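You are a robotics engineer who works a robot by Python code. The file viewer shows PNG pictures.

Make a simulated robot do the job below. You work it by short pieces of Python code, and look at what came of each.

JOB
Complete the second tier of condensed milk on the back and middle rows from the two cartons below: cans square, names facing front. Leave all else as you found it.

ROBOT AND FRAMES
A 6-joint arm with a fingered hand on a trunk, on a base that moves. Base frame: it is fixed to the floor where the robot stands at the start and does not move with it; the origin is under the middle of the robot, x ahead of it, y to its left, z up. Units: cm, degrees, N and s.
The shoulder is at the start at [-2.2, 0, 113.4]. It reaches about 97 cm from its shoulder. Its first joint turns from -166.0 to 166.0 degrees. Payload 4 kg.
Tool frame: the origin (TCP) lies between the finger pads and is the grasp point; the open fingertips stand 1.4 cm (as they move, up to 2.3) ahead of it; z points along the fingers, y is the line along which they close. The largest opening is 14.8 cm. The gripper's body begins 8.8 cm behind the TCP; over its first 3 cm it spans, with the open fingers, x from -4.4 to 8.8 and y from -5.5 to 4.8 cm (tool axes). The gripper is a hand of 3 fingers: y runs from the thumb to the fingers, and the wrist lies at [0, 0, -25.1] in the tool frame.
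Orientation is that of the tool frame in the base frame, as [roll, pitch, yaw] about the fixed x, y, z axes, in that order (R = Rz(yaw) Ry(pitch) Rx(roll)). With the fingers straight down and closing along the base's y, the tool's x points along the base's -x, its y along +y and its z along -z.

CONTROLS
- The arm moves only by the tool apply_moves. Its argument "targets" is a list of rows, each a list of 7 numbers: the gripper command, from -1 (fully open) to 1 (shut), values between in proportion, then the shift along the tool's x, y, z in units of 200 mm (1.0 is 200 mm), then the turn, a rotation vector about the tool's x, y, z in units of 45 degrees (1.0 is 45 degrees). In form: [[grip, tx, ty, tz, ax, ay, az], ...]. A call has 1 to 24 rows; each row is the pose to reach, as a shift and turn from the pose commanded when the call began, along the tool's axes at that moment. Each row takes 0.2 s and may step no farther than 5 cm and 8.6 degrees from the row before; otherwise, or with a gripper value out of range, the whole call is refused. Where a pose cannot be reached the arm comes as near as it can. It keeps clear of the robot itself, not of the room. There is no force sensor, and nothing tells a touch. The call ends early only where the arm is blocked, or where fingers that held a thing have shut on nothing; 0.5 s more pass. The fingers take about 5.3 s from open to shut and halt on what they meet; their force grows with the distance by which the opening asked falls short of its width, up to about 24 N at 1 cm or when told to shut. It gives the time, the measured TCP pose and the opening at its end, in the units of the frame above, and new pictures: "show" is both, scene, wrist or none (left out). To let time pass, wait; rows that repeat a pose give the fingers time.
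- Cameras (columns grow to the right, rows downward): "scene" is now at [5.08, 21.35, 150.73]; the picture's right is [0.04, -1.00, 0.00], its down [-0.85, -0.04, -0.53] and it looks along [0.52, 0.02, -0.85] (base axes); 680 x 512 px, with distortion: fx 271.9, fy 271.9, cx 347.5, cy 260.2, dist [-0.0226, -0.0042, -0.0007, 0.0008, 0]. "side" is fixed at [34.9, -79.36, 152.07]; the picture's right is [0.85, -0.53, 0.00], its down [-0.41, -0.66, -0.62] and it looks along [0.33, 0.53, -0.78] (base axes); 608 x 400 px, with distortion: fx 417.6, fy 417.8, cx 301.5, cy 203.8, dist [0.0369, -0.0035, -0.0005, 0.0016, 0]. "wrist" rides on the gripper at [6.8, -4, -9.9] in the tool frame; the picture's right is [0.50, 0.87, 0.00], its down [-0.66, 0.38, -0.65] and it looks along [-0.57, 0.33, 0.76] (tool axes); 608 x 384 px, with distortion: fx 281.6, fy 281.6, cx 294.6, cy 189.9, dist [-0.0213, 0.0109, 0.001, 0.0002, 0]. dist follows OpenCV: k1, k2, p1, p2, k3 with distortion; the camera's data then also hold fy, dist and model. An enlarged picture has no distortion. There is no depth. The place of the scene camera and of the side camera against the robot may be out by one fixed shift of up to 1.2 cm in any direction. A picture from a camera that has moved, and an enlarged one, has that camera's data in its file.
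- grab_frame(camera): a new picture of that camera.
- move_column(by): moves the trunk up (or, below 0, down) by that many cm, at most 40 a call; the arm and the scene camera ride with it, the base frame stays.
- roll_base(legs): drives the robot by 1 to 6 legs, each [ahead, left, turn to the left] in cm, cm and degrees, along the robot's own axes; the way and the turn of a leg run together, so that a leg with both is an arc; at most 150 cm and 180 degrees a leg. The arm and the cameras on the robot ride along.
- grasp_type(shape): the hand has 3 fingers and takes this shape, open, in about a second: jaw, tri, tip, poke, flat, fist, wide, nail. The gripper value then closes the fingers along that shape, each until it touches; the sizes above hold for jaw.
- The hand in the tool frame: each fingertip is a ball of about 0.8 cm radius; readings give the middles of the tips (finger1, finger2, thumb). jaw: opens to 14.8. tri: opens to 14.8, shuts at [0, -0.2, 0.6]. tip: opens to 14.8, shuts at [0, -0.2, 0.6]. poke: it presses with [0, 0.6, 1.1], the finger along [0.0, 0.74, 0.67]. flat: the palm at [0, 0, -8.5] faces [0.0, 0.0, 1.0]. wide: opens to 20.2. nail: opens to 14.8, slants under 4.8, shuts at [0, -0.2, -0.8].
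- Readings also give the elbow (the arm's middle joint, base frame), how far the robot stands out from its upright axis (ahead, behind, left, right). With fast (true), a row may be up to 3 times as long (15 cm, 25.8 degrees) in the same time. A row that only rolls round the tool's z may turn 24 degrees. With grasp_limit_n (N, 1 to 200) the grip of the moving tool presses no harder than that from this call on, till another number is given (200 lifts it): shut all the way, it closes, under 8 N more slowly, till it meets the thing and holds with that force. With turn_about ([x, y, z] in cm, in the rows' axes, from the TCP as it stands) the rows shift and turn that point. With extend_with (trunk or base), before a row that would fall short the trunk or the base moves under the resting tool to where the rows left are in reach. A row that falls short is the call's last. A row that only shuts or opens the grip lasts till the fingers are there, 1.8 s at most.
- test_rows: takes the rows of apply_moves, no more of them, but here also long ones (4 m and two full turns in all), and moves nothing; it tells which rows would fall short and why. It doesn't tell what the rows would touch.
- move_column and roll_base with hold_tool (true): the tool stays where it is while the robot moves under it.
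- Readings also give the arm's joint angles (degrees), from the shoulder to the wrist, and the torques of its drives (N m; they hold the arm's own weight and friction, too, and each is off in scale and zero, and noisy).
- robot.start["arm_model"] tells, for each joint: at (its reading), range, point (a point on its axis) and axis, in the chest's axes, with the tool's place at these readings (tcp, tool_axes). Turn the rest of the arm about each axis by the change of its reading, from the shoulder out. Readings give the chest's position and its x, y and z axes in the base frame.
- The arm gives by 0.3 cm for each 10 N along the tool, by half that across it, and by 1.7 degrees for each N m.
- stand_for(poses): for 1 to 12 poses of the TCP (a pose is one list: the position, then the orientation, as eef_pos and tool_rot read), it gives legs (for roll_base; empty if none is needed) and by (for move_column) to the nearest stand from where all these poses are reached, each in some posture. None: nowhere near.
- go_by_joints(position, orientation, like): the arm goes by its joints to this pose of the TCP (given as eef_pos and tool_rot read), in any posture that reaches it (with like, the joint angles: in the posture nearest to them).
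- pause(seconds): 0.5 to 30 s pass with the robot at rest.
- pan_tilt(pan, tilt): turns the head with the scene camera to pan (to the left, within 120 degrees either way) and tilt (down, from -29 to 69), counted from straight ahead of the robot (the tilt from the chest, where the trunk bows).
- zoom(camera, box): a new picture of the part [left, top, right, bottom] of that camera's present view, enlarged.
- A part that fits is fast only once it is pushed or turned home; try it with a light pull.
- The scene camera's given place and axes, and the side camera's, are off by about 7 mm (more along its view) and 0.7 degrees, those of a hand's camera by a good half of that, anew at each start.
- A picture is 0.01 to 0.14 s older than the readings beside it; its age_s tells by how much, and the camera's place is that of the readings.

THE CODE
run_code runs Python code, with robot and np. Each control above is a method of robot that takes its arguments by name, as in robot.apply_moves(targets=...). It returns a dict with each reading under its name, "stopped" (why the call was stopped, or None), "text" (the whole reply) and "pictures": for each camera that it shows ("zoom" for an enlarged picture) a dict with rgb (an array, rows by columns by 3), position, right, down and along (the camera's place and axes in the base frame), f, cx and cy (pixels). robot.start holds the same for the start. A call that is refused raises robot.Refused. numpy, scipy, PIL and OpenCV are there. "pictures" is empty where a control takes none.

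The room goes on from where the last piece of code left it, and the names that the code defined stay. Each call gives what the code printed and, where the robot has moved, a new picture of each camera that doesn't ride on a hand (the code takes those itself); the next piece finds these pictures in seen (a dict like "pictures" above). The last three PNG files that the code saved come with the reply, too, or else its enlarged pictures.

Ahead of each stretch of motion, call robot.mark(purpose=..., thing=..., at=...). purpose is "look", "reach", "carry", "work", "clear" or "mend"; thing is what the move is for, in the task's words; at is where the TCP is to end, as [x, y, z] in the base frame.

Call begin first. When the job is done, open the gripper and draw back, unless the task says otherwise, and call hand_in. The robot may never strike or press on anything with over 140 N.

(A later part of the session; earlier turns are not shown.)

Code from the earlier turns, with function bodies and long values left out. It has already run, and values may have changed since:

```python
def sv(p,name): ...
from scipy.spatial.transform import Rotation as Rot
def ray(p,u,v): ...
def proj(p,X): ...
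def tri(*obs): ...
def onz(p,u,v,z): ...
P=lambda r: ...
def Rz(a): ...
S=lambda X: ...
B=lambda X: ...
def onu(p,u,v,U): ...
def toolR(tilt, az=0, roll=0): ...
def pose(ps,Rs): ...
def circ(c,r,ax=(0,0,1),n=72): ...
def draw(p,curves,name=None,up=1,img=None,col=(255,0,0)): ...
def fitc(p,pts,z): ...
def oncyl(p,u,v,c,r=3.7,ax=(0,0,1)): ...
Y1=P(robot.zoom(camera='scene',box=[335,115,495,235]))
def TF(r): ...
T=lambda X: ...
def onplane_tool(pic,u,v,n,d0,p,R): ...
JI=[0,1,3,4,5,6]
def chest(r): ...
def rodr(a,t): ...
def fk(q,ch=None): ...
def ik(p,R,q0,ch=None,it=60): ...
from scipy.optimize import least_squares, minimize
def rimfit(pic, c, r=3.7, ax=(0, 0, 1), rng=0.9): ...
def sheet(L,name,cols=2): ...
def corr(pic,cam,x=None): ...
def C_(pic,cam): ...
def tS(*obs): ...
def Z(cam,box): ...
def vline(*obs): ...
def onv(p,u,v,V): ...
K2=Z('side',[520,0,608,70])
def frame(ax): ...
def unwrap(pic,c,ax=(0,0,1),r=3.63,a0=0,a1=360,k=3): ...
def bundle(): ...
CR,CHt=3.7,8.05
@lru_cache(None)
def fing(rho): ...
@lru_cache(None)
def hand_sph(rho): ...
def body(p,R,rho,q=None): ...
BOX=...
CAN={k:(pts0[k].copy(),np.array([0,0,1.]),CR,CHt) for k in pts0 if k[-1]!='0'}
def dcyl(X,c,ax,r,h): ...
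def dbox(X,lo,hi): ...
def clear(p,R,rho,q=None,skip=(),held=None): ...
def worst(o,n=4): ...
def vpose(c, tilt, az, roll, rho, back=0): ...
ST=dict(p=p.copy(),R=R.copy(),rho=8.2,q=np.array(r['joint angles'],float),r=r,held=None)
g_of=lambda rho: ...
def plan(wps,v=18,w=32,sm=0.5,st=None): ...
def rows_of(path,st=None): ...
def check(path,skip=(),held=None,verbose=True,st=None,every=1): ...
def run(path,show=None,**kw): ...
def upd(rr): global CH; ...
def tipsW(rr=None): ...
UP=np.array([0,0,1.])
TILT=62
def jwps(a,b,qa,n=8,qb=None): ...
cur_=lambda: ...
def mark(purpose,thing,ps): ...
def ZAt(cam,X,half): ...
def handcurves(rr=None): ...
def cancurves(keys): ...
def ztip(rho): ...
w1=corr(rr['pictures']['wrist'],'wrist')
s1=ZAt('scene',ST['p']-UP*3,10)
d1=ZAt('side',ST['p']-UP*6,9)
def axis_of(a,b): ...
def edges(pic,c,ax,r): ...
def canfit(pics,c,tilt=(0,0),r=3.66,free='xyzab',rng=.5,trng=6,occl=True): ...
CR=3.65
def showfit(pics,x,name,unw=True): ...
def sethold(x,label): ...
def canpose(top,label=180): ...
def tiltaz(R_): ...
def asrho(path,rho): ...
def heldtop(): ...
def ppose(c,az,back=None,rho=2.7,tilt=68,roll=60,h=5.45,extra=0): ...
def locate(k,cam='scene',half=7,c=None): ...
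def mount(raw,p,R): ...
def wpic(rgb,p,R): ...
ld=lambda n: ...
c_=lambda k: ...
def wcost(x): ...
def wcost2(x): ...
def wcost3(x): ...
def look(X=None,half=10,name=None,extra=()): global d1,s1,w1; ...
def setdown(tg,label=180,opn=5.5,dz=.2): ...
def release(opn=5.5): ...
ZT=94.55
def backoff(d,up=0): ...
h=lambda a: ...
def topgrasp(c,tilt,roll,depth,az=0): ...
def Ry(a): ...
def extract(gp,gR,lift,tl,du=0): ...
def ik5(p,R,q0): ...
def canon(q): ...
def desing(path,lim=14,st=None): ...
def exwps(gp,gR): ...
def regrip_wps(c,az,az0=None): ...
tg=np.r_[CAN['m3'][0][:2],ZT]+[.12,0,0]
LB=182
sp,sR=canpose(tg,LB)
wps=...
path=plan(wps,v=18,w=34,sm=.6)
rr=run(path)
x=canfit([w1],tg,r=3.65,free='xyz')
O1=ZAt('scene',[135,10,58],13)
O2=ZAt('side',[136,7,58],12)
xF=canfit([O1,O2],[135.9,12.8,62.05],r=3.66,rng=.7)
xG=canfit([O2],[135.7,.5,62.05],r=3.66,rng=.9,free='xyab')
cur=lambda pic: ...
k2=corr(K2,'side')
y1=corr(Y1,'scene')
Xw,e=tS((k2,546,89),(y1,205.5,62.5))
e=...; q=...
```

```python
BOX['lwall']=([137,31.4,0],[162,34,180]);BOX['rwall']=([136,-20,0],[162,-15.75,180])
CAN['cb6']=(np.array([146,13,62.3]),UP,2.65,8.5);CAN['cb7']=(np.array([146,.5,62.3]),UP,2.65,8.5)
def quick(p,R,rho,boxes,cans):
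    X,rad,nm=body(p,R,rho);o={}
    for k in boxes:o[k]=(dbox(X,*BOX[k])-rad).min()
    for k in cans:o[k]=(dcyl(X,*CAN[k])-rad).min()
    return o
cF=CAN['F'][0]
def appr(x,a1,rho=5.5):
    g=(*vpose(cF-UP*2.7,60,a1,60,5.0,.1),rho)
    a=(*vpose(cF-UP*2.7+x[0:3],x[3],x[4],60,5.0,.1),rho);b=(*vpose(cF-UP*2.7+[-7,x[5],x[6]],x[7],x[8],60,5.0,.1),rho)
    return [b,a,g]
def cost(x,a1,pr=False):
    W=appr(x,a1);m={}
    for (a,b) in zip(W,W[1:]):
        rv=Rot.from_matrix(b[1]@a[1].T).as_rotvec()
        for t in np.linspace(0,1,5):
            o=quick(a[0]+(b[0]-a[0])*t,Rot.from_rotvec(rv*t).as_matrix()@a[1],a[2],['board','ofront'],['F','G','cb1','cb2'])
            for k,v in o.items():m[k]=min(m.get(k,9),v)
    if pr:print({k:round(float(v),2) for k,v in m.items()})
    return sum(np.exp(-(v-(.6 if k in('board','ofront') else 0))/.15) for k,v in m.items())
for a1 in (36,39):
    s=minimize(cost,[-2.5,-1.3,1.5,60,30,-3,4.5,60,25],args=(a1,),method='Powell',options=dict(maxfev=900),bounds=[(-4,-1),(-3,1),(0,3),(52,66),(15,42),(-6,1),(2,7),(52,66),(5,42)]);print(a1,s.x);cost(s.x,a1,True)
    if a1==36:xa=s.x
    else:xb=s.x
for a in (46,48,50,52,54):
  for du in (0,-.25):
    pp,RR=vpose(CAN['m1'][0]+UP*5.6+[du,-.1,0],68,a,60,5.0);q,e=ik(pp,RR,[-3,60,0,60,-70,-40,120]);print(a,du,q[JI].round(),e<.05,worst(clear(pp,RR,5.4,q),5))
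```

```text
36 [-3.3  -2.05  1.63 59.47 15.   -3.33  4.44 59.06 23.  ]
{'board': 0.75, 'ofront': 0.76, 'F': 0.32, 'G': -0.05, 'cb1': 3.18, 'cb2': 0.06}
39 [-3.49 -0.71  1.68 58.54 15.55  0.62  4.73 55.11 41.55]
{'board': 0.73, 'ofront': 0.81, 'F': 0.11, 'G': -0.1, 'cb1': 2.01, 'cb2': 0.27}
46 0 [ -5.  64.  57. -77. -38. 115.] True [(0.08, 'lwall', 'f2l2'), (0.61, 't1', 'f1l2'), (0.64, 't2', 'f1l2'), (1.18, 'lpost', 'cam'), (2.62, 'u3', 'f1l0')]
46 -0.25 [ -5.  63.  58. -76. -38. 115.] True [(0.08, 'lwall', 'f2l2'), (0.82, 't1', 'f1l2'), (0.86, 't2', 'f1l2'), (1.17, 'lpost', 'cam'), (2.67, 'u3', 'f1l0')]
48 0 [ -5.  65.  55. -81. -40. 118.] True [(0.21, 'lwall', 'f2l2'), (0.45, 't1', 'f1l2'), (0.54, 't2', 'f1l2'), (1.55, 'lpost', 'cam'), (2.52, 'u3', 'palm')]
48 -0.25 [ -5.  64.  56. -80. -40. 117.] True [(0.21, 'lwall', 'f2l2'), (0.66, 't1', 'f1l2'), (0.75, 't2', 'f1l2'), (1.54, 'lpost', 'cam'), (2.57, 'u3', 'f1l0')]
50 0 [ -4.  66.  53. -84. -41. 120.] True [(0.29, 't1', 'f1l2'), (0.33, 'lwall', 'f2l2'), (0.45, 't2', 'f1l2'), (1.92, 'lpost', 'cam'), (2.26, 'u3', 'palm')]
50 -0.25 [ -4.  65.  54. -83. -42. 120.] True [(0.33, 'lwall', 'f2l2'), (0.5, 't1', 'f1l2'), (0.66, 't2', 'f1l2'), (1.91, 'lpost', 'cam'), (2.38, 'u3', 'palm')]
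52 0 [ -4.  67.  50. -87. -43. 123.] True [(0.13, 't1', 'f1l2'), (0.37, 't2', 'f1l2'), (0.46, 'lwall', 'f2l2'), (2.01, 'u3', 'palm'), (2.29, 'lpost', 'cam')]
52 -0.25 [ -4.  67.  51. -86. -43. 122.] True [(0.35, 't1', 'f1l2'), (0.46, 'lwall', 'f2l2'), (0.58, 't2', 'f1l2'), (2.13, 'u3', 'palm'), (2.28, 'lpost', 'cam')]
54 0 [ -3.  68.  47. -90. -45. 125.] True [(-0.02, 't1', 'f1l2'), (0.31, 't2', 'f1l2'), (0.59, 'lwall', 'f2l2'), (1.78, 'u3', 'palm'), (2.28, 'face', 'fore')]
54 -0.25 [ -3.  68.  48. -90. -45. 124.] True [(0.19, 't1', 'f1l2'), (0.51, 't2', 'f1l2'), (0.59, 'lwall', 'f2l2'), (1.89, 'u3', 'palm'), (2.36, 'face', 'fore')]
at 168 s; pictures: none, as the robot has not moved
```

```python
xa2=np.array([-3.3,-1.9,1.8,59.5,17,-3.2,4.6,59,17]);cost(xa2,36,True)
Wb,Wa,Wg=appr(xa2,36);gp,gR=Wg[:2]
w_out=[(backoff(4,.7),ST['R'],5.45,7),(np.array([138,16,96.]),toolR(66,-30,60),5.5,14),(np.array([126,13,92.]),toolR(62,-12,60),5.5,18)]
w_in=[(np.array([122,8.5,76.]),toolR(59,12,60),5.5),(Wb[0]+[-4.5,-1.2,2.6],Wb[1],5.5,14),Wb+(9,),Wa+(6,)]
path=plan(w_out+w_in,v=20,w=34,sm=.5);e=check(path,every=3);
```

```text
{'board': 0.6, 'ofront': 0.9, 'F': 0.32, 'G': -0.05, 'cb1': 3.16, 'cb2': 0.06}
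0 [148.1  11.8  94.1] 5.45 [-18.  66.  54.  87. -52.   1.]  [(0.22, 'u3', 'f1l2'), (0.49, 'u4', 'f1l2')]
3 [145.1  13.9  94.8] 5.45 [-21.  61.  64.  85. -54.   7.]  [(1.49, 'u3', 'f2l2'), (2.73, 'lpost', 'neck')]
6 [137.6  15.5  95.5] 5.49 [-23.  48.  90.  72. -51.  22.]  [(2.3, 'lpost', 'cam'), (4.45, 'lwall', 'cam')]
9 [128.2  13.5  92.5] 5.5 [-19.  40. 118.  42. -52.  46.]  [(8.07, 'f2', 'f2l2'), (9.27, 'f3', 'f2l2')]
12 [123.8  10.5  83.3] 5.5 [ -8.  50. 125.   8. -63.  59.]  [(9.01, 'f3', 'f0l2'), (10.19, 'f4', 'f0l2')]
15 [123.3   8.4  73.4] 5.5 [  2.  65. 115. -15. -66.  58.]  [(7.32, 'board', 'f0l2'), (8.22, 'ofront', 'f1l2')]
18 [127.4   8.8  68. ] 5.5 [  3.  74. 101. -20. -61.  60.]  [(2.72, 'ofront', 'f2l2'), (3.32, 'board', 'f0l2')]
21 [131.2   9.9  65.6] 5.5 [  2.  78.  90. -19. -55.  62.]  [(0.53, 'board', 'f0l2'), (1.32, 'ofront', 'f2l1')]
24 [133.6  10.7  63.8] 5.5 [  1.  82.  82. -19. -51.  63.]  [(0.68, 'board', 'f0l1'), (0.91, 'ofront', 'f2l1')]
25 [133.8  10.8  63.6] 5.5 [  0.  82.  81. -19. -51.  63.]  [(0.63, 'board', 'f0l1'), (0.89, 'G', 'f1l2')]
rows 26 maxdq 12 q [  0.  82.  81. -19. -51.  63.] [(0.22, 'u3', 'f1l2@0'), (0.49, 'u4', 'f1l2@0'), (0.53, 'board', 'f0l2@21'), (0.87, 'ofront', 'f2l1@23'), (0.89, 'G', 'f1l2@25'), (1.09, 'lpost', 'wrist@0')]
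at 168 s; pictures: none, as the robot has not moved
```

```python
Wb=(Wb[0]-UP*.2,Wb[1],5.5);Wa=(Wa[0]-UP*.05,Wa[1],5.5)
w_in=[(np.array([122,8.5,76.]),toolR(59,12,60),5.5),(Wb[0]+[-4.5,-1.2,2.4],Wb[1],5.5,14),Wb+(8,)]
path=plan(w_out+w_in,v=20,w=34,sm=.5);e=check(path,verbose=False)
mark('clear','condensed milk can on the middle row',path[8][0]);run(path[:9])
mark('reach','rear left condensed milk can in the open carton',gp);rr=run(path[9:]);print(rr['joint torques'])
look([132,10,65],half=12,name='p1.png',extra=cancurves(['F','G','cb1','cb2','cb3','cb4']))
print(canfit([w1],cF,r=3.65,free='xyz'),cF)
K=ZAt('scene',[149,14,90],11);draw(K,[circ(CAN['m3'][0],3.7),circ(CAN['m3'][0]+UP*8.07,3.7)],'l2.png');
print(S(onz(K,*rimfit(K,CAN['u3'][0],rng=.6)[0],94.27)),CAN['m3'][0])
```

```text
rows 23 maxdq 11 q [  2.  77.  93. -19. -56.  61.] [(0.22, 'u3', 'f1l2@0'), (0.48, 'u4', 'f1l2@0'), (1.09, 'lpost', 'wrist@0'), (1.26, 't2', 'f2l2@0'), (1.27, 'board', 'f0l2@22'), (1.28, 'ofront', 'f2l2@22')]
at [131.96  14.57  94.03] err [0.01 0.09 0.05] [ 0.3  -0.08  0.14] w 9.53 rho [5.42 5.54 5.42] z [0.63 0.61 0.5 ] q [-21.5  42.1 108.1  54.6 -50.3  37.4] chest [ 63.52   4.51 113.77]
at [130.08   9.58  66.39] err [-0.    0.12  0.15] [-0.27 -0.27 -0.42] w 9.53 rho [5.42 5.54 5.42] z [0.63 0.61 0.5 ] q [  1.7  77.   93.6 -18.3 -57.   60.8] chest [ 63.5    4.49 113.77]
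[0.93, -22.52, -0.48, -1.49, 0.09, -0.84, -0.05]
[136.31  12.34  62.28   0.     0.     3.65] [136.42  12.46  62.1 ]
[147.88  12.24  94.27] [147.89  12.04  86.2 ]
at 174 s; pictures: scene, side, p1.png, l2.png
```

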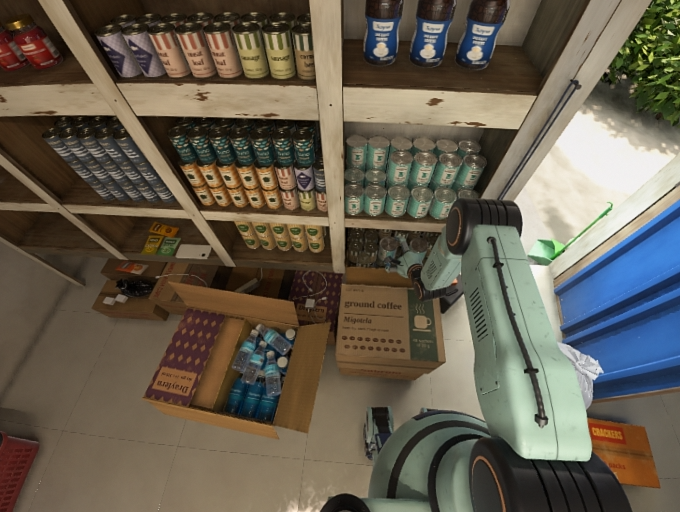

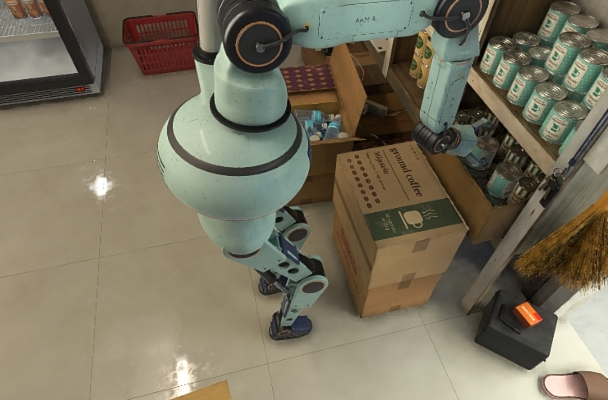

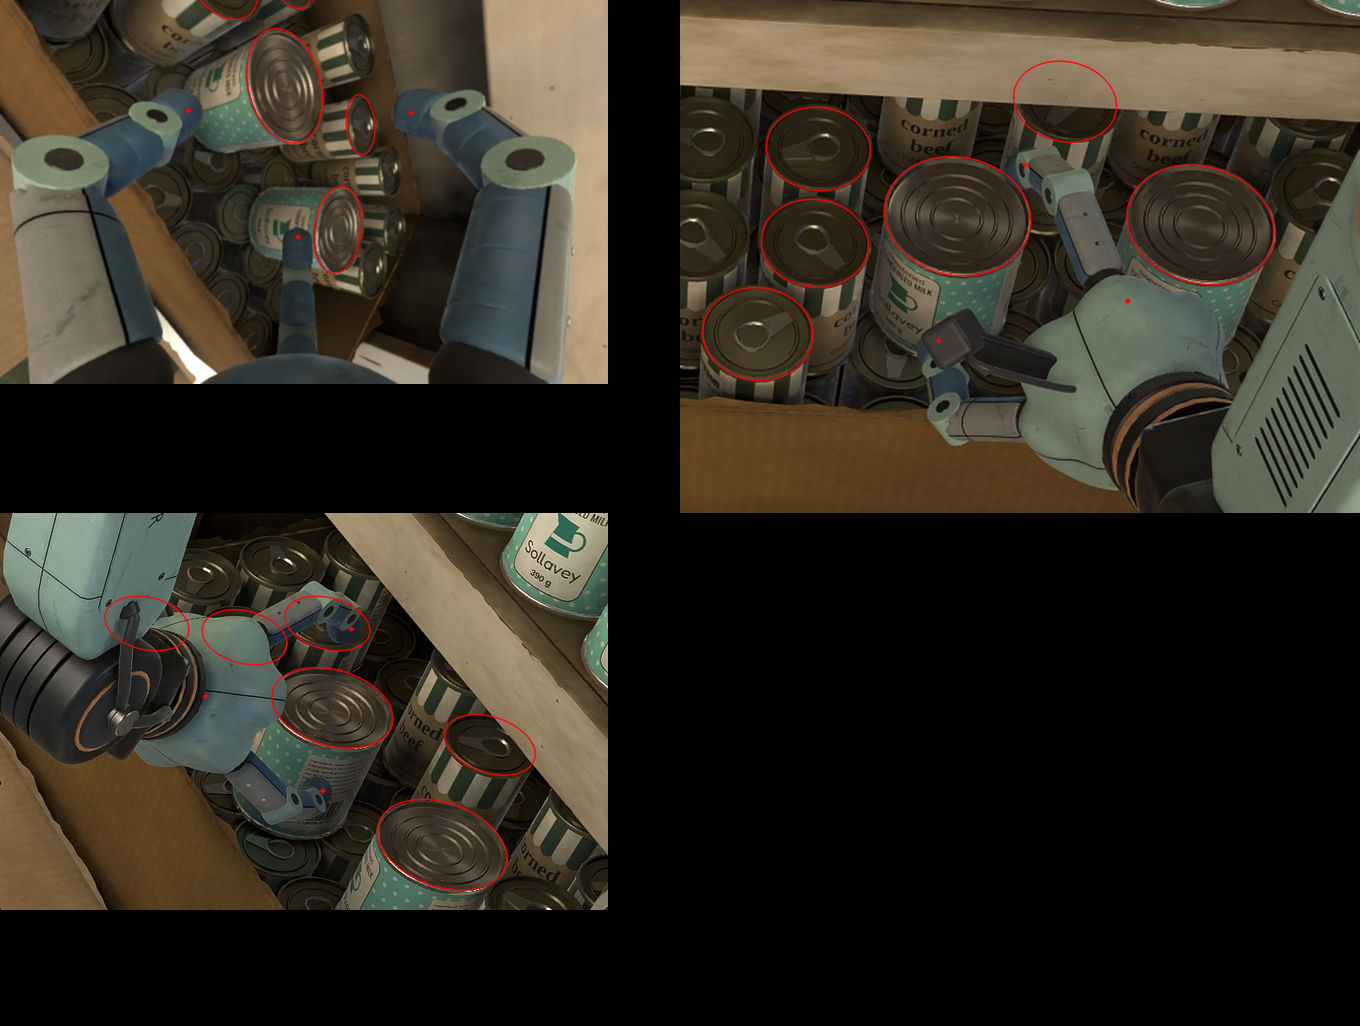

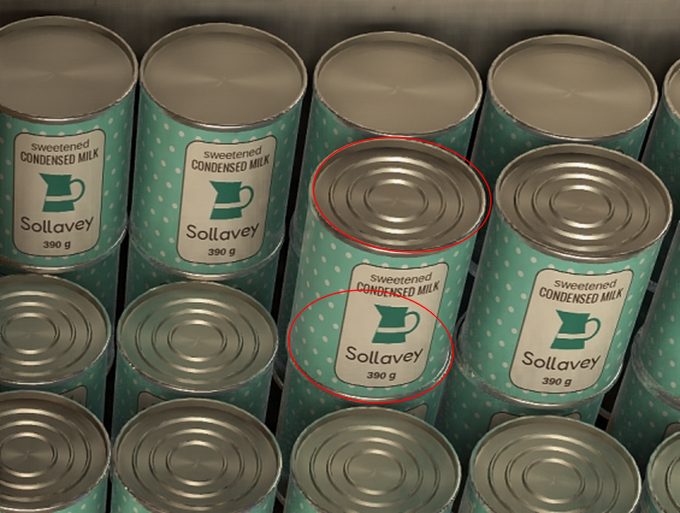

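```python
CAN['u3']=(np.array([147.85,12.24,94.27]),UP,CR,CHt)
o_=np.array([0,-.1,0]);gp=Wg[0]+o_
path=plan([(Wa[0]+o_,Wa[1],5.5,6),(gp,gR,5.5,4)],w=18,sm=.4);check(path,verbose=False)
mark('reach','rear left condensed milk can in the open carton',gp)
rr=run(path);print(rr['joint torques'])
look([135,10,62],half=11,name='p1.png',extra=cancurves(['F','G','cb1','cb2','cb3','cb4']))
x=canfit([w1],cF,r=3.65,free='xyz');print(x)
if np.linalg.norm(x[:2]-cF[:2])<.5 and not rr['stopped']:
    rr=run([(gp,gR,.8)]*2);t=tipsW();print(np.linalg.norm(t[1]-t[2]),rr['joint torques'])
    look([135,10,62],half=11,name='p2.png',extra=cancurves(['F','G','cb1','cb2','cb3','cb4']))
```

```text
rows 12 maxdq 6 q [  5.  90.  61. -53. -45.  81.] [(-0.2, 'G', 'f1l1@9'), (0.16, 'cb2', 'f2l2@11'), (0.24, 'F', 'f2l2@11'), (0.61, 'board', 'f0l1@5'), (0.82, 'ofront', 'f2l1@4'), (1.52, 'cb4', 'f1l2@11')]
at [136.87  12.85  61.77] err [-0.08  0.11 -0.09] [-0.08  0.07 -0.09] w 9.36 rho [5.42 5.54 5.55] z [0.63 0.61 0.66] q [  4.9  89.8  61.5 -52.7 -45.3  80.2] chest [ 63.5    4.48 113.77]
[1.33, -24.28, -0.42, -4.01, 0.13, -0.85, -0.01]
[136.54  12.33  62.37   0.     0.     3.65]
at [136.88  12.75  62.01] err [-0.07  0.01  0.15] [ 0.29 -0.29 -0.17] w 5.89 rho [0.81 5.13 4.36] z [0.55 0.59 0.5 ] q [  4.9  89.9  61.5 -52.5 -45.7  80.1] chest [ 63.48   4.49 113.77]
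8.338950773328738 [2.04, -21.19, -0.43, -3.19, -0.03, 0.04, -0.06]
at 181 s; pictures: scene, side, p1.png, p2.png
```

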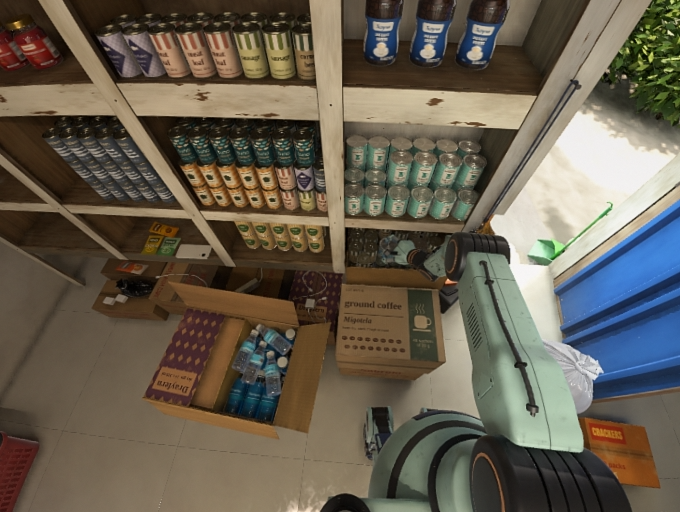

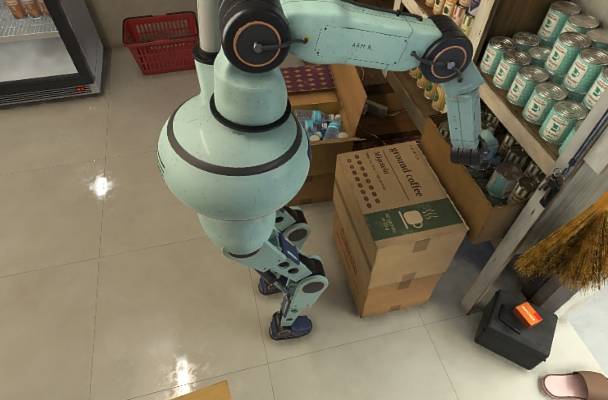

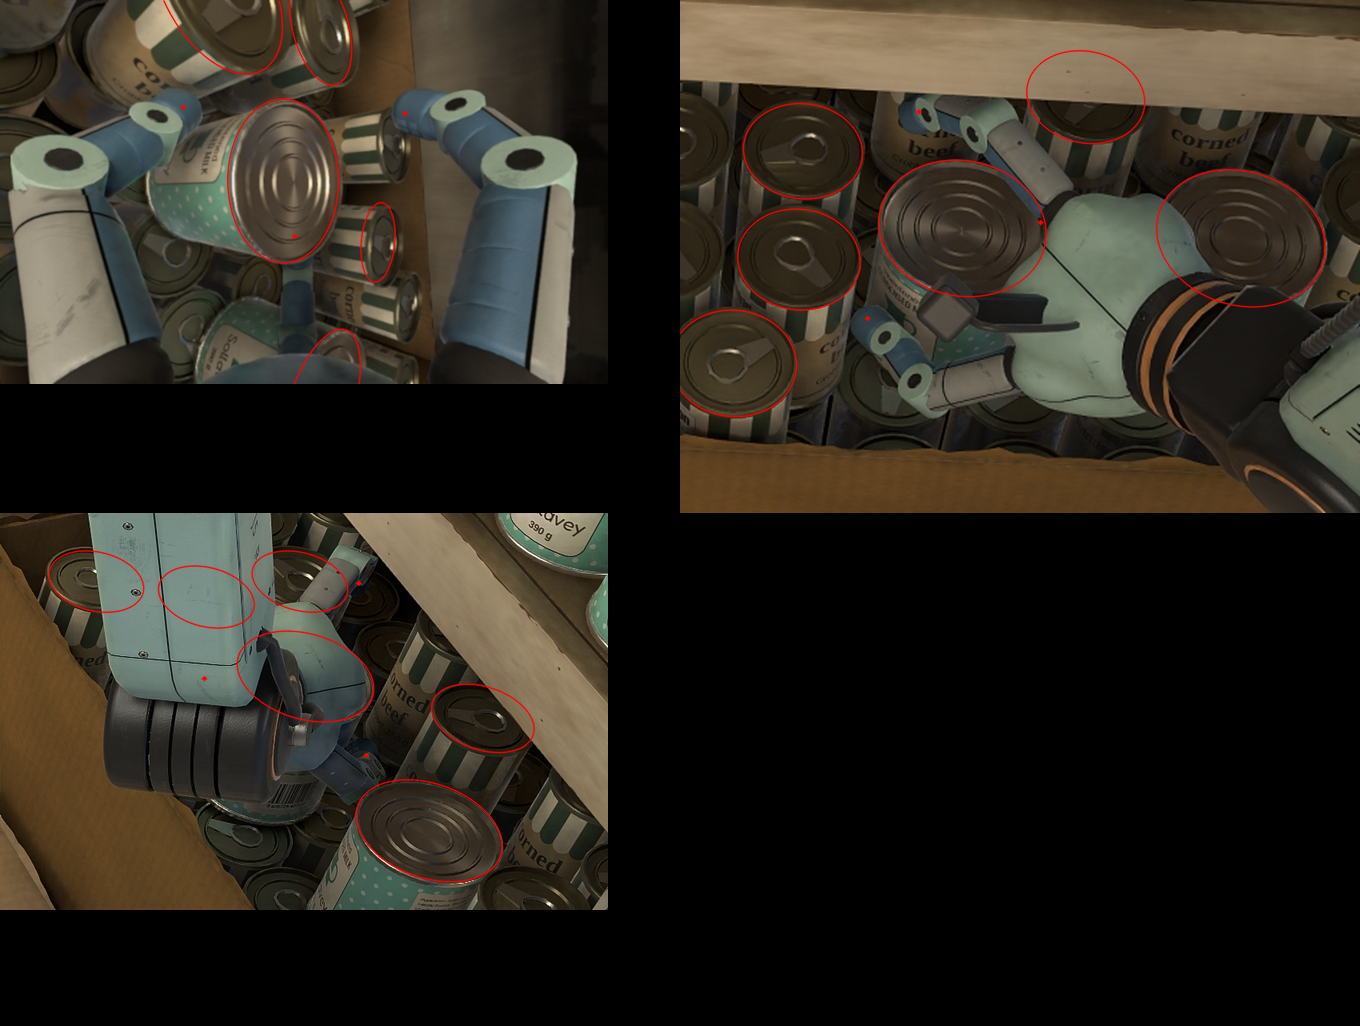

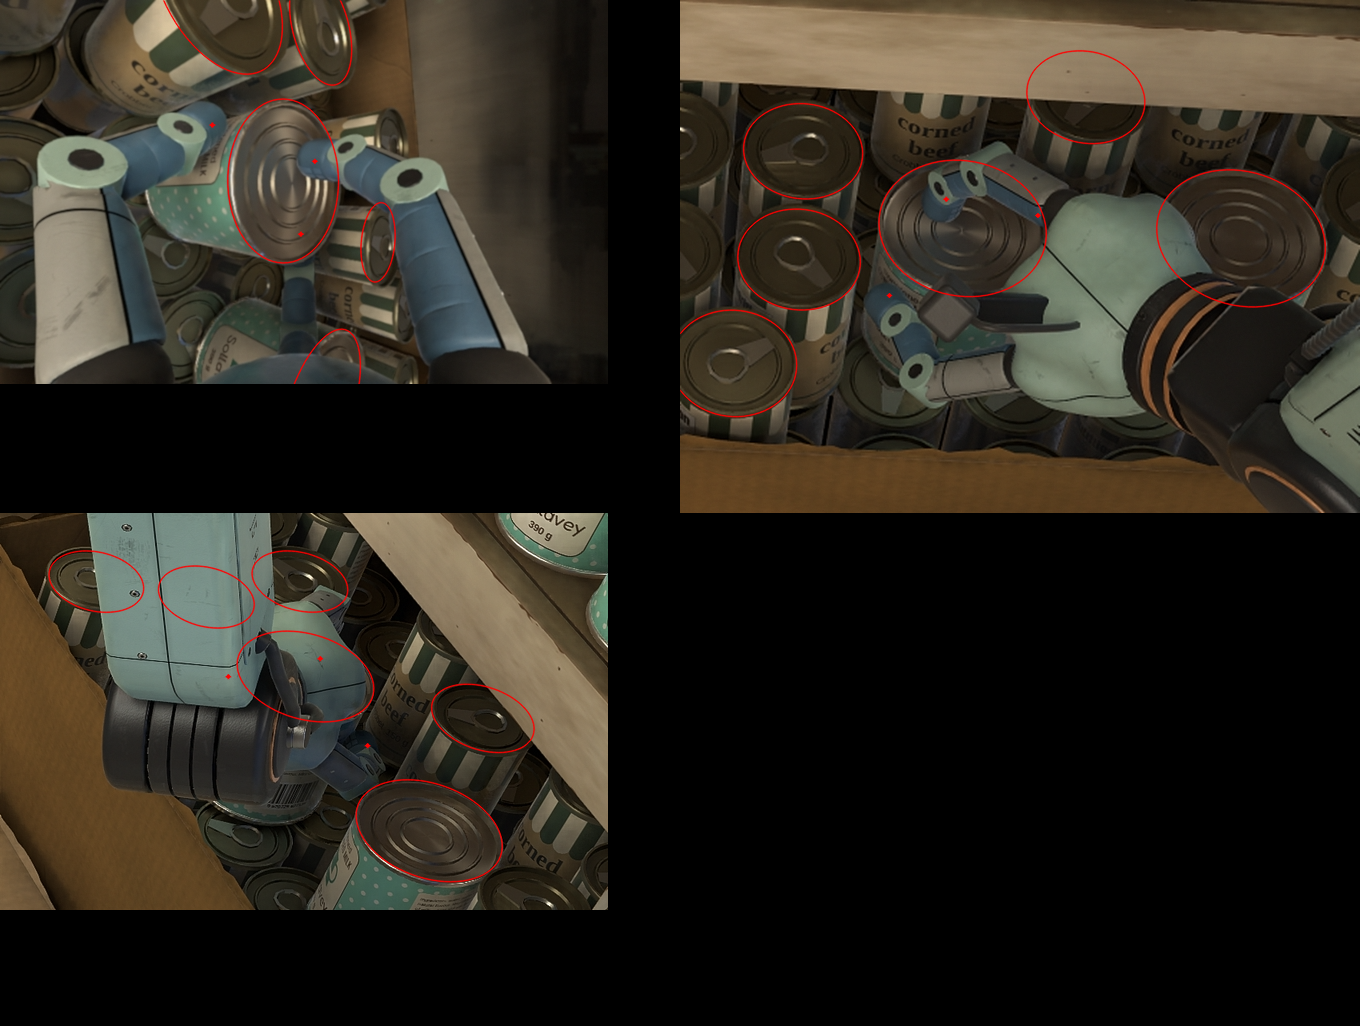

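```python
_body=body
def body(p,R,rho,q=None):
    if rho>0:return _body(p,R,rho,q)
    X,rad,nm=_body(p,R,-rho,q);X2,_,_=_body(p,R,1.0,q);m=np.array([n.startswith('f0') for n in nm]);X[m]=X2[m];return X,rad,nm
t0=6.5*np.array([np.cos(np.radians(36)),np.sin(np.radians(36))])
sethold(np.array([136.62,12.5,62.0,*t0,3.65]),135);CF=CAN.pop('F')
def outwps(gp,gR,dv=0):
    return [(gp+UP*2.3,gR,.8,3.5),(gp+[-3,dv*.6,4.3],gR,.8,5),(gp+[-6,dv,7],gR,.8,6),(gp+[-6.5,dv,10],gR,.8,6)]
wps=outwps(gp,gR,-1)
path=plan(wps,sm=.4);check(asrho(path,-5.0),held=ST['held']);
```

```text
held (array([-0.07, -0.03, -0.42]), array([ 0.79,  0.46, -0.4 ]), array([ 0.44, -0.89, -0.14]))
0 [136.9  12.7  62. ] -5.0 [  5.  90.  61. -53. -45.  81.]  [(0.05, 'G', 'f1l1'), (0.38, 'cb2', 'f2l2')]
1 [136.9  12.7  62.6] -5.0 [  5.  89.  63. -53. -45.  80.]  [(0.05, 'G', 'f1l1'), (0.38, 'cb2', 'f2l2')]
2 [136.9  12.7  63.2] -5.0 [  5.  88.  64. -53. -46.  80.]  [(0.13, 'G', 'f1l1'), (0.38, 'cb2', 'f2l2')]
3 [136.8  12.7  63.9] -5.0 [  5.  86.  66. -52. -46.  79.]  [(0.41, 'cb2', 'f2l2'), (0.49, 'G', 'f1l1')]
4 [136.4  12.6  64.5] -5.0 [  5.  85.  68. -52. -47.  78.]  [(0.6, 'cb2', 'f2l2'), (0.94, 'G', 'f1l1')]
5 [135.6  12.5  65.1] -5.0 [  5.  83.  71. -51. -48.  77.]  [(1.03, 'board', 'f0l0'), (1.04, 'cb2', 'f2l2')]
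6 [134.8  12.3  65.6] -5.0 [  6.  82.  74. -50. -49.  75.]  [(1.01, 'board', 'f0l1'), (1.52, 'cb2', 'held')]
7 [133.9  12.2  66.2] -5.0 [  6.  81.  77. -49. -50.  74.]  [(0.99, 'board', 'f0l1'), (1.78, 'cb2', 'held')]
8 [133.1  12.   66.9] -5.0 [  6.  79.  81. -48. -51.  72.]  [(1.41, 'board', 'f0l1'), (2.08, 'cb2', 'held')]
9 [132.2  11.9  67.7] -5.0 [  6.  77.  84. -48. -52.  71.]  [(1.93, 'board', 'f0l1'), (2.33, 'ofront', 'held')]
10 [131.4  11.8  68.6] -5.0 [  7.  76.  87. -47. -53.  70.]  [(1.52, 'ofront', 'held'), (2.18, 'board', 'f0l2')]
11 [130.9  11.7  69.6] -5.0 [  7.  74.  89. -47. -54.  69.]  [(1.05, 'ofront', 'held'), (2.27, 'board', 'f0l2')]
12 [130.6  11.7  70.7] -5.0 [  7.  72.  91. -47. -54.  69.]  [(1.59, 'ofront', 'held'), (2.38, 'board', 'held')]
13 [130.5  11.7  71.6] -5.0 [  7.  71.  93. -47. -54.  69.]  [(1.69, 'board', 'held'), (2.29, 'ofront', 'held')]
14 [130.4  11.7  71.9] -5.0 [  7.  70.  93. -47. -54.  69.]  [(1.48, 'board', 'held'), (2.56, 'ofront', 'held')]
rows 15 maxdq 3 q [  7.  70.  93. -47. -54.  69.] [(0.05, 'G', 'f1l1@0'), (0.38, 'cb2', 'f2l2@0'), (0.99, 'board', 'f0l1@7'), (1.05, 'ofront', 'held@11'), (1.52, 'cb3', 'held@0'), (1.81, 'cb4', 'f1l2@0')]
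at 181 s; pictures: none, as the robot has not moved
```

```python
mark('carry','condensed milk can out of the open carton, to turn its name forward',[114,9.5,57.7])
path=plan(outwps(gp,gR,-1)+[(gp+[-11,-1.5,10.8],gR,.8,8)],sm=.4);check(asrho(path,-5.0),held=ST['held'],verbose=False)
rr=run(path);t=tipsW();print(np.linalg.norm(t[1]-t[2]),rr['joint torques'])
look()
for pics in ([w1],[w1,s1,d1]):
    x=canfit(pics,heldtop(),t0,r=3.65,rng=.6,trng=7);print(x,heldtop())
showfit([w1,s1],x,'l3.png')
```

```text
rows 18 maxdq 3 q [  8.  68. 103. -45. -59.  63.] [(0.05, 'G', 'f1l1@0'), (0.38, 'cb2', 'f2l2@0'), (0.98, 'board', 'f0l1@7'), (1.05, 'ofront', 'held@11'), (1.52, 'cb3', 'held@0'), (1.81, 'cb4', 'f1l2@0')]
at [125.77  11.34  72.65] err [-0.18  0.1  -0.01] [ 0.01 -0.01 -0.27] w 5.88 rho [0.54 5.2  4.36] z [0.4  0.61 0.5 ] q [  7.9  67.7 103.3 -44.4 -59.2  62.4] chest [ 63.53   4.49 113.77]
8.302595979571691 [1.43, -23.44, -0.24, -2.79, -0.05, -1.76, -0.02]
[125.63  10.99  72.89   5.54   4.77   3.65] [125.62  11.    72.8 ]
[125.69  11.04  72.67   7.39   5.01   3.65] [125.62  11.    72.8 ]
at 185 s; pictures: scene, side, l3.png
```

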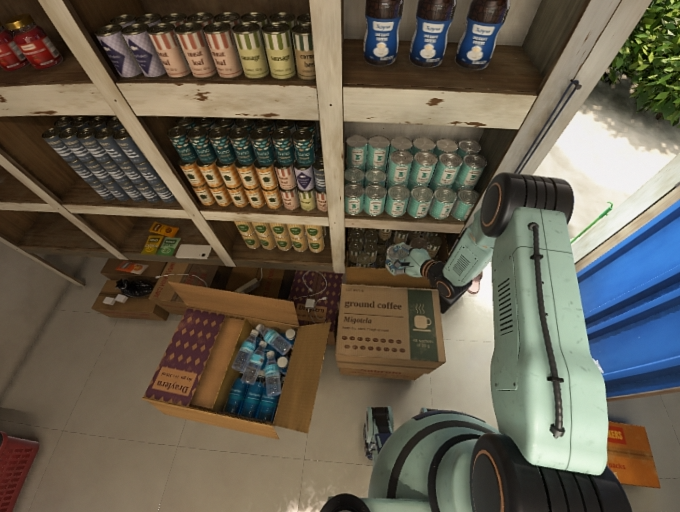

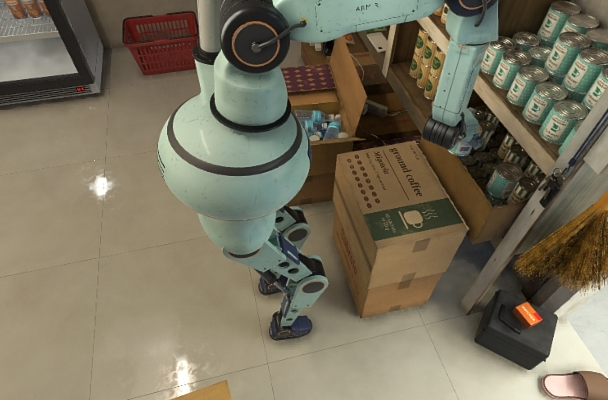

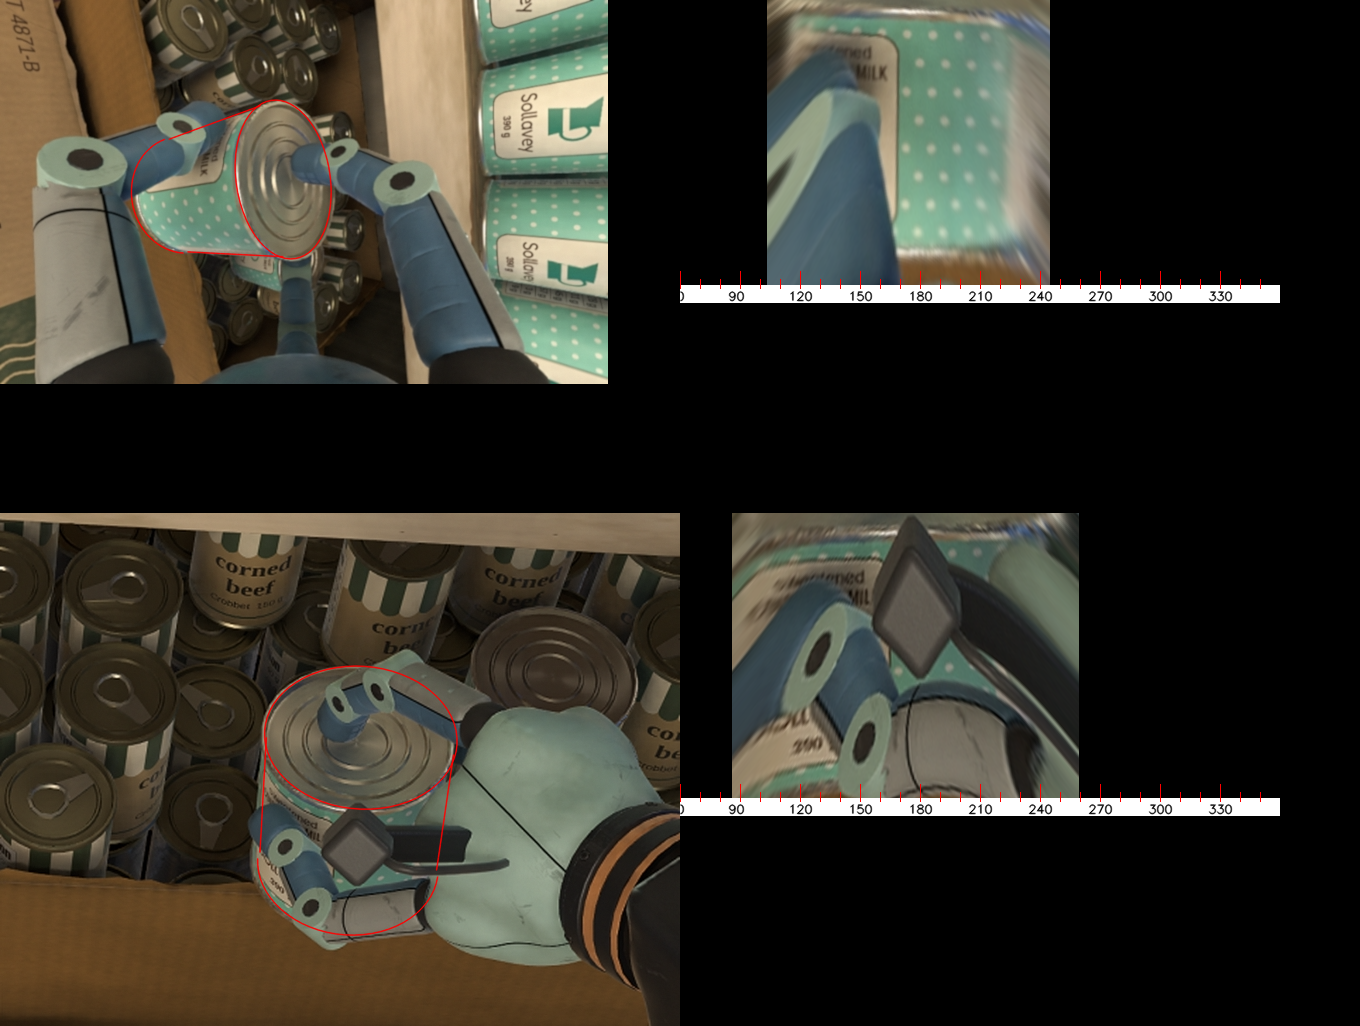

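```python
sethold(np.array([125.62,11.03,72.75,6.5,4.8,3.65]),135)
tD=np.array([114.5,10,58.4])
sp,sR=canpose(tD,144);print(tiltaz(sR))
wps=[(*canpose([118,10.5,71.8],139),.8),(*canpose(tD+UP*6,144),.8),(*canpose(tD+UP*1.2,144),.8,9),(sp-UP*.15,sR,.8,2.5)]
path=plan(wps,v=16,sm=.5);check(asrho(path,-5.0),held=ST['held'],verbose=False)
mark('carry','condensed milk can onto the closed carton, to grip it by its name side',sp)
rr=run(path);print(rr['joint torques'])
mark('clear','condensed milk can on the closed carton',ST['p']);release(5.8)
look();x=canfit([w1,s1,d1],tD,r=3.65,free='xyz');print(x,canfit([w1],tD,r=3.65,free='xyz'));showfit([w1,s1],x,'n2.png')
```

```text
held (array([-0.09, -0.07, -0.38]), array([ 0.8 ,  0.46, -0.37]), array([ 0.44, -0.88, -0.14]))
(np.float64(68.05577961177305), np.float64(45.29769401894908))
rows 13 maxdq 6 q [ 16.  95.  89. -59. -75.  52.] [(0.15, 'carton', 'held@12'), (2.15, 'ofront', 'held@2'), (6.14, 'board', 'held@0'), (6.83, 'cb1', 'held@0'), (7.67, 'cb2', 'held@0'), (9.06, 'G', 'held@0')]
at [114.66  10.37  58.38] err [-0.14  0.1   0.17] [ 0.1   0.07 -0.21] w 5.76 rho [0.5  5.2  4.36] z [0.49 0.59 0.5 ] q [ 16.3  94.5  89.2 -58.4 -75.1  51.7] chest [ 63.49   4.5  113.77]
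[2.16, -19.45, -0.43, -0.46, 0.21, -1.0, -0.06]
at [114.65  10.41  58.12] err [-0.14  0.14 -0.09] [-0.03  0.17 -0.24] w 10.23 rho [5.72 5.95 5.8 ] z [0.61 0.52 0.61] q [ 16.3  94.6  89.1 -58.4 -75.   51.8] chest [ 63.5    4.49 113.77]
torques [1.79, -19.18, -0.44, 0.11, -0.13, -0.86, -0.08]
[114.89  10.1   58.05   0.     0.     3.65] [114.64   9.94  58.52   0.     0.     3.65]
at 189 s; pictures: scene, side, n2.png
```

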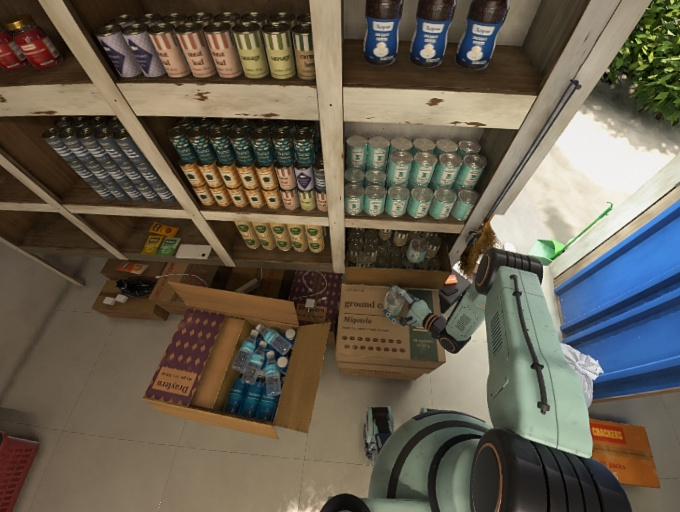

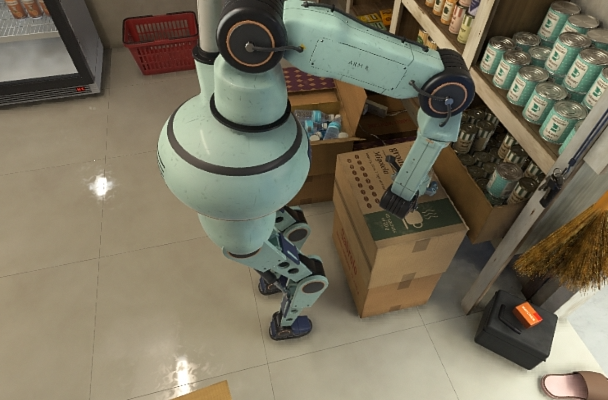

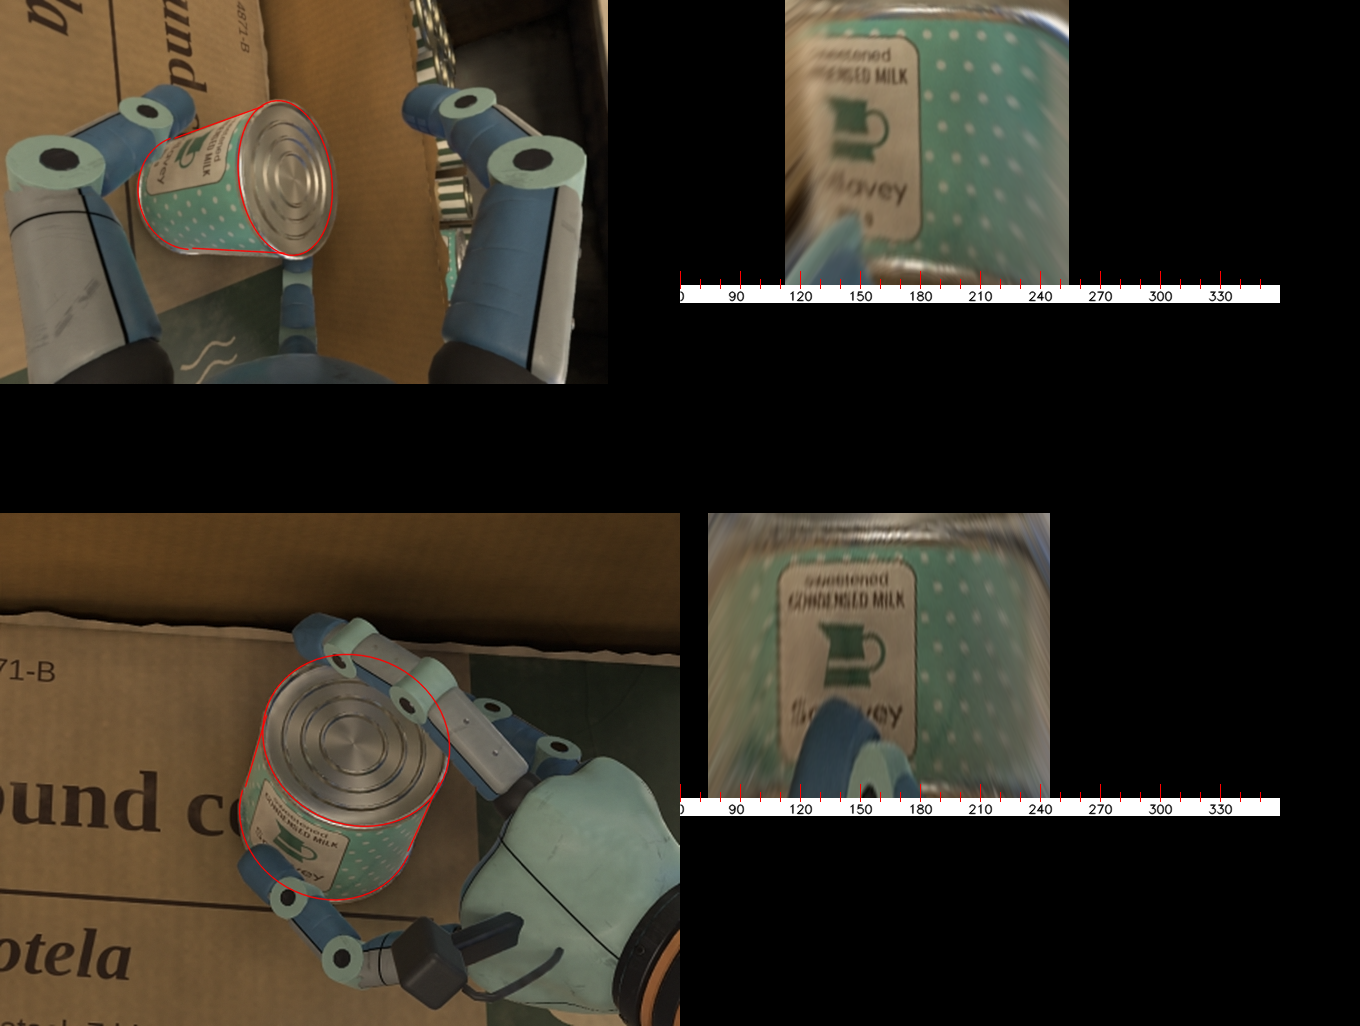

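```python
CAN['F']=(np.array([114.72,10.05,58.28]),UP,CR,CHt)
gp,gR=vpose(CAN['F'][0]-UP*3.1,TILT,13,60,5.0,.1)
path=plan([(gp,gR,5.8)],w=28,sm=.5);check(path,verbose=False)
mark('reach','condensed milk can, grip for the left end of the middle row',gp)
rr=run(path+[(gp,gR,.8)]*2);t=tipsW();dd=np.linalg.norm(t[1]-t[2]);print(dd,rr['joint torques'])
if 8.0<dd<8.7 and not rr['stopped']:
    mark('carry','condensed milk can to the middle row, left end',CAN['m1'][0]+UP*8)
    rr=run(plan([(gp+UP*3,gR,0.8)],v=4));print(rr['joint torques'],np.linalg.norm(tipsW()[1]-tipsW()[2]))
look()
for pics in ([w1],[w1,s1,d1]):
    x=canfit(pics,CAN['F'][0]+[.3,0,2.7],(6,1.5),r=3.65,rng=.5,trng=5);print(x)
showfit([w1,s1,d1],x,'l3.png')
```

```text
rows 9 maxdq 8 q [ -1.  93. 101. -10. -83.  56.] [(0.49, 'F', 'f1l2@0'), (3.98, 'carton', 'f1l2@8'), (5.32, 'ofront', 'f0l2@8'), (11.88, 'cb1', 'f0l2@5'), (14.59, 'cb2', 'f0l2@8'), (15.07, 'G', 'f1l2@0')]
at [115.07  10.2   57.83] err [-0.19  0.03  0.17] [ 0.16 -0.41 -0.09] w 6.29 rho [1.32 4.85 4.72] z [0.42 0.64 0.51] q [ -1.1  93.4 101.1 -10.1 -83.6  55.7] chest [ 63.48   4.49 113.77]
8.41067179243133 [1.54, -16.42, -0.51, 1.47, 0.0, -0.01, -0.09]
at [115.3   10.31  60.72] err [0.03 0.14 0.06] [-0.02 -0.1  -0.06] w 6.27 rho [1.08 4.78 4.72] z [0.42 0.61 0.51] q [ -1.1  88.9 106.6 -10.  -84.2  55.5] chest [ 63.53   4.49 113.77]
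[1.04, -20.56, -0.13, 0.57, -0.18, -1.74, -0.07] 8.28584938313508
[114.81  10.3   61.36   4.84   2.59   3.65]
[114.9   10.22  61.14   5.7    1.74   3.65]
at 197 s; pictures: scene, side, l3.png
```

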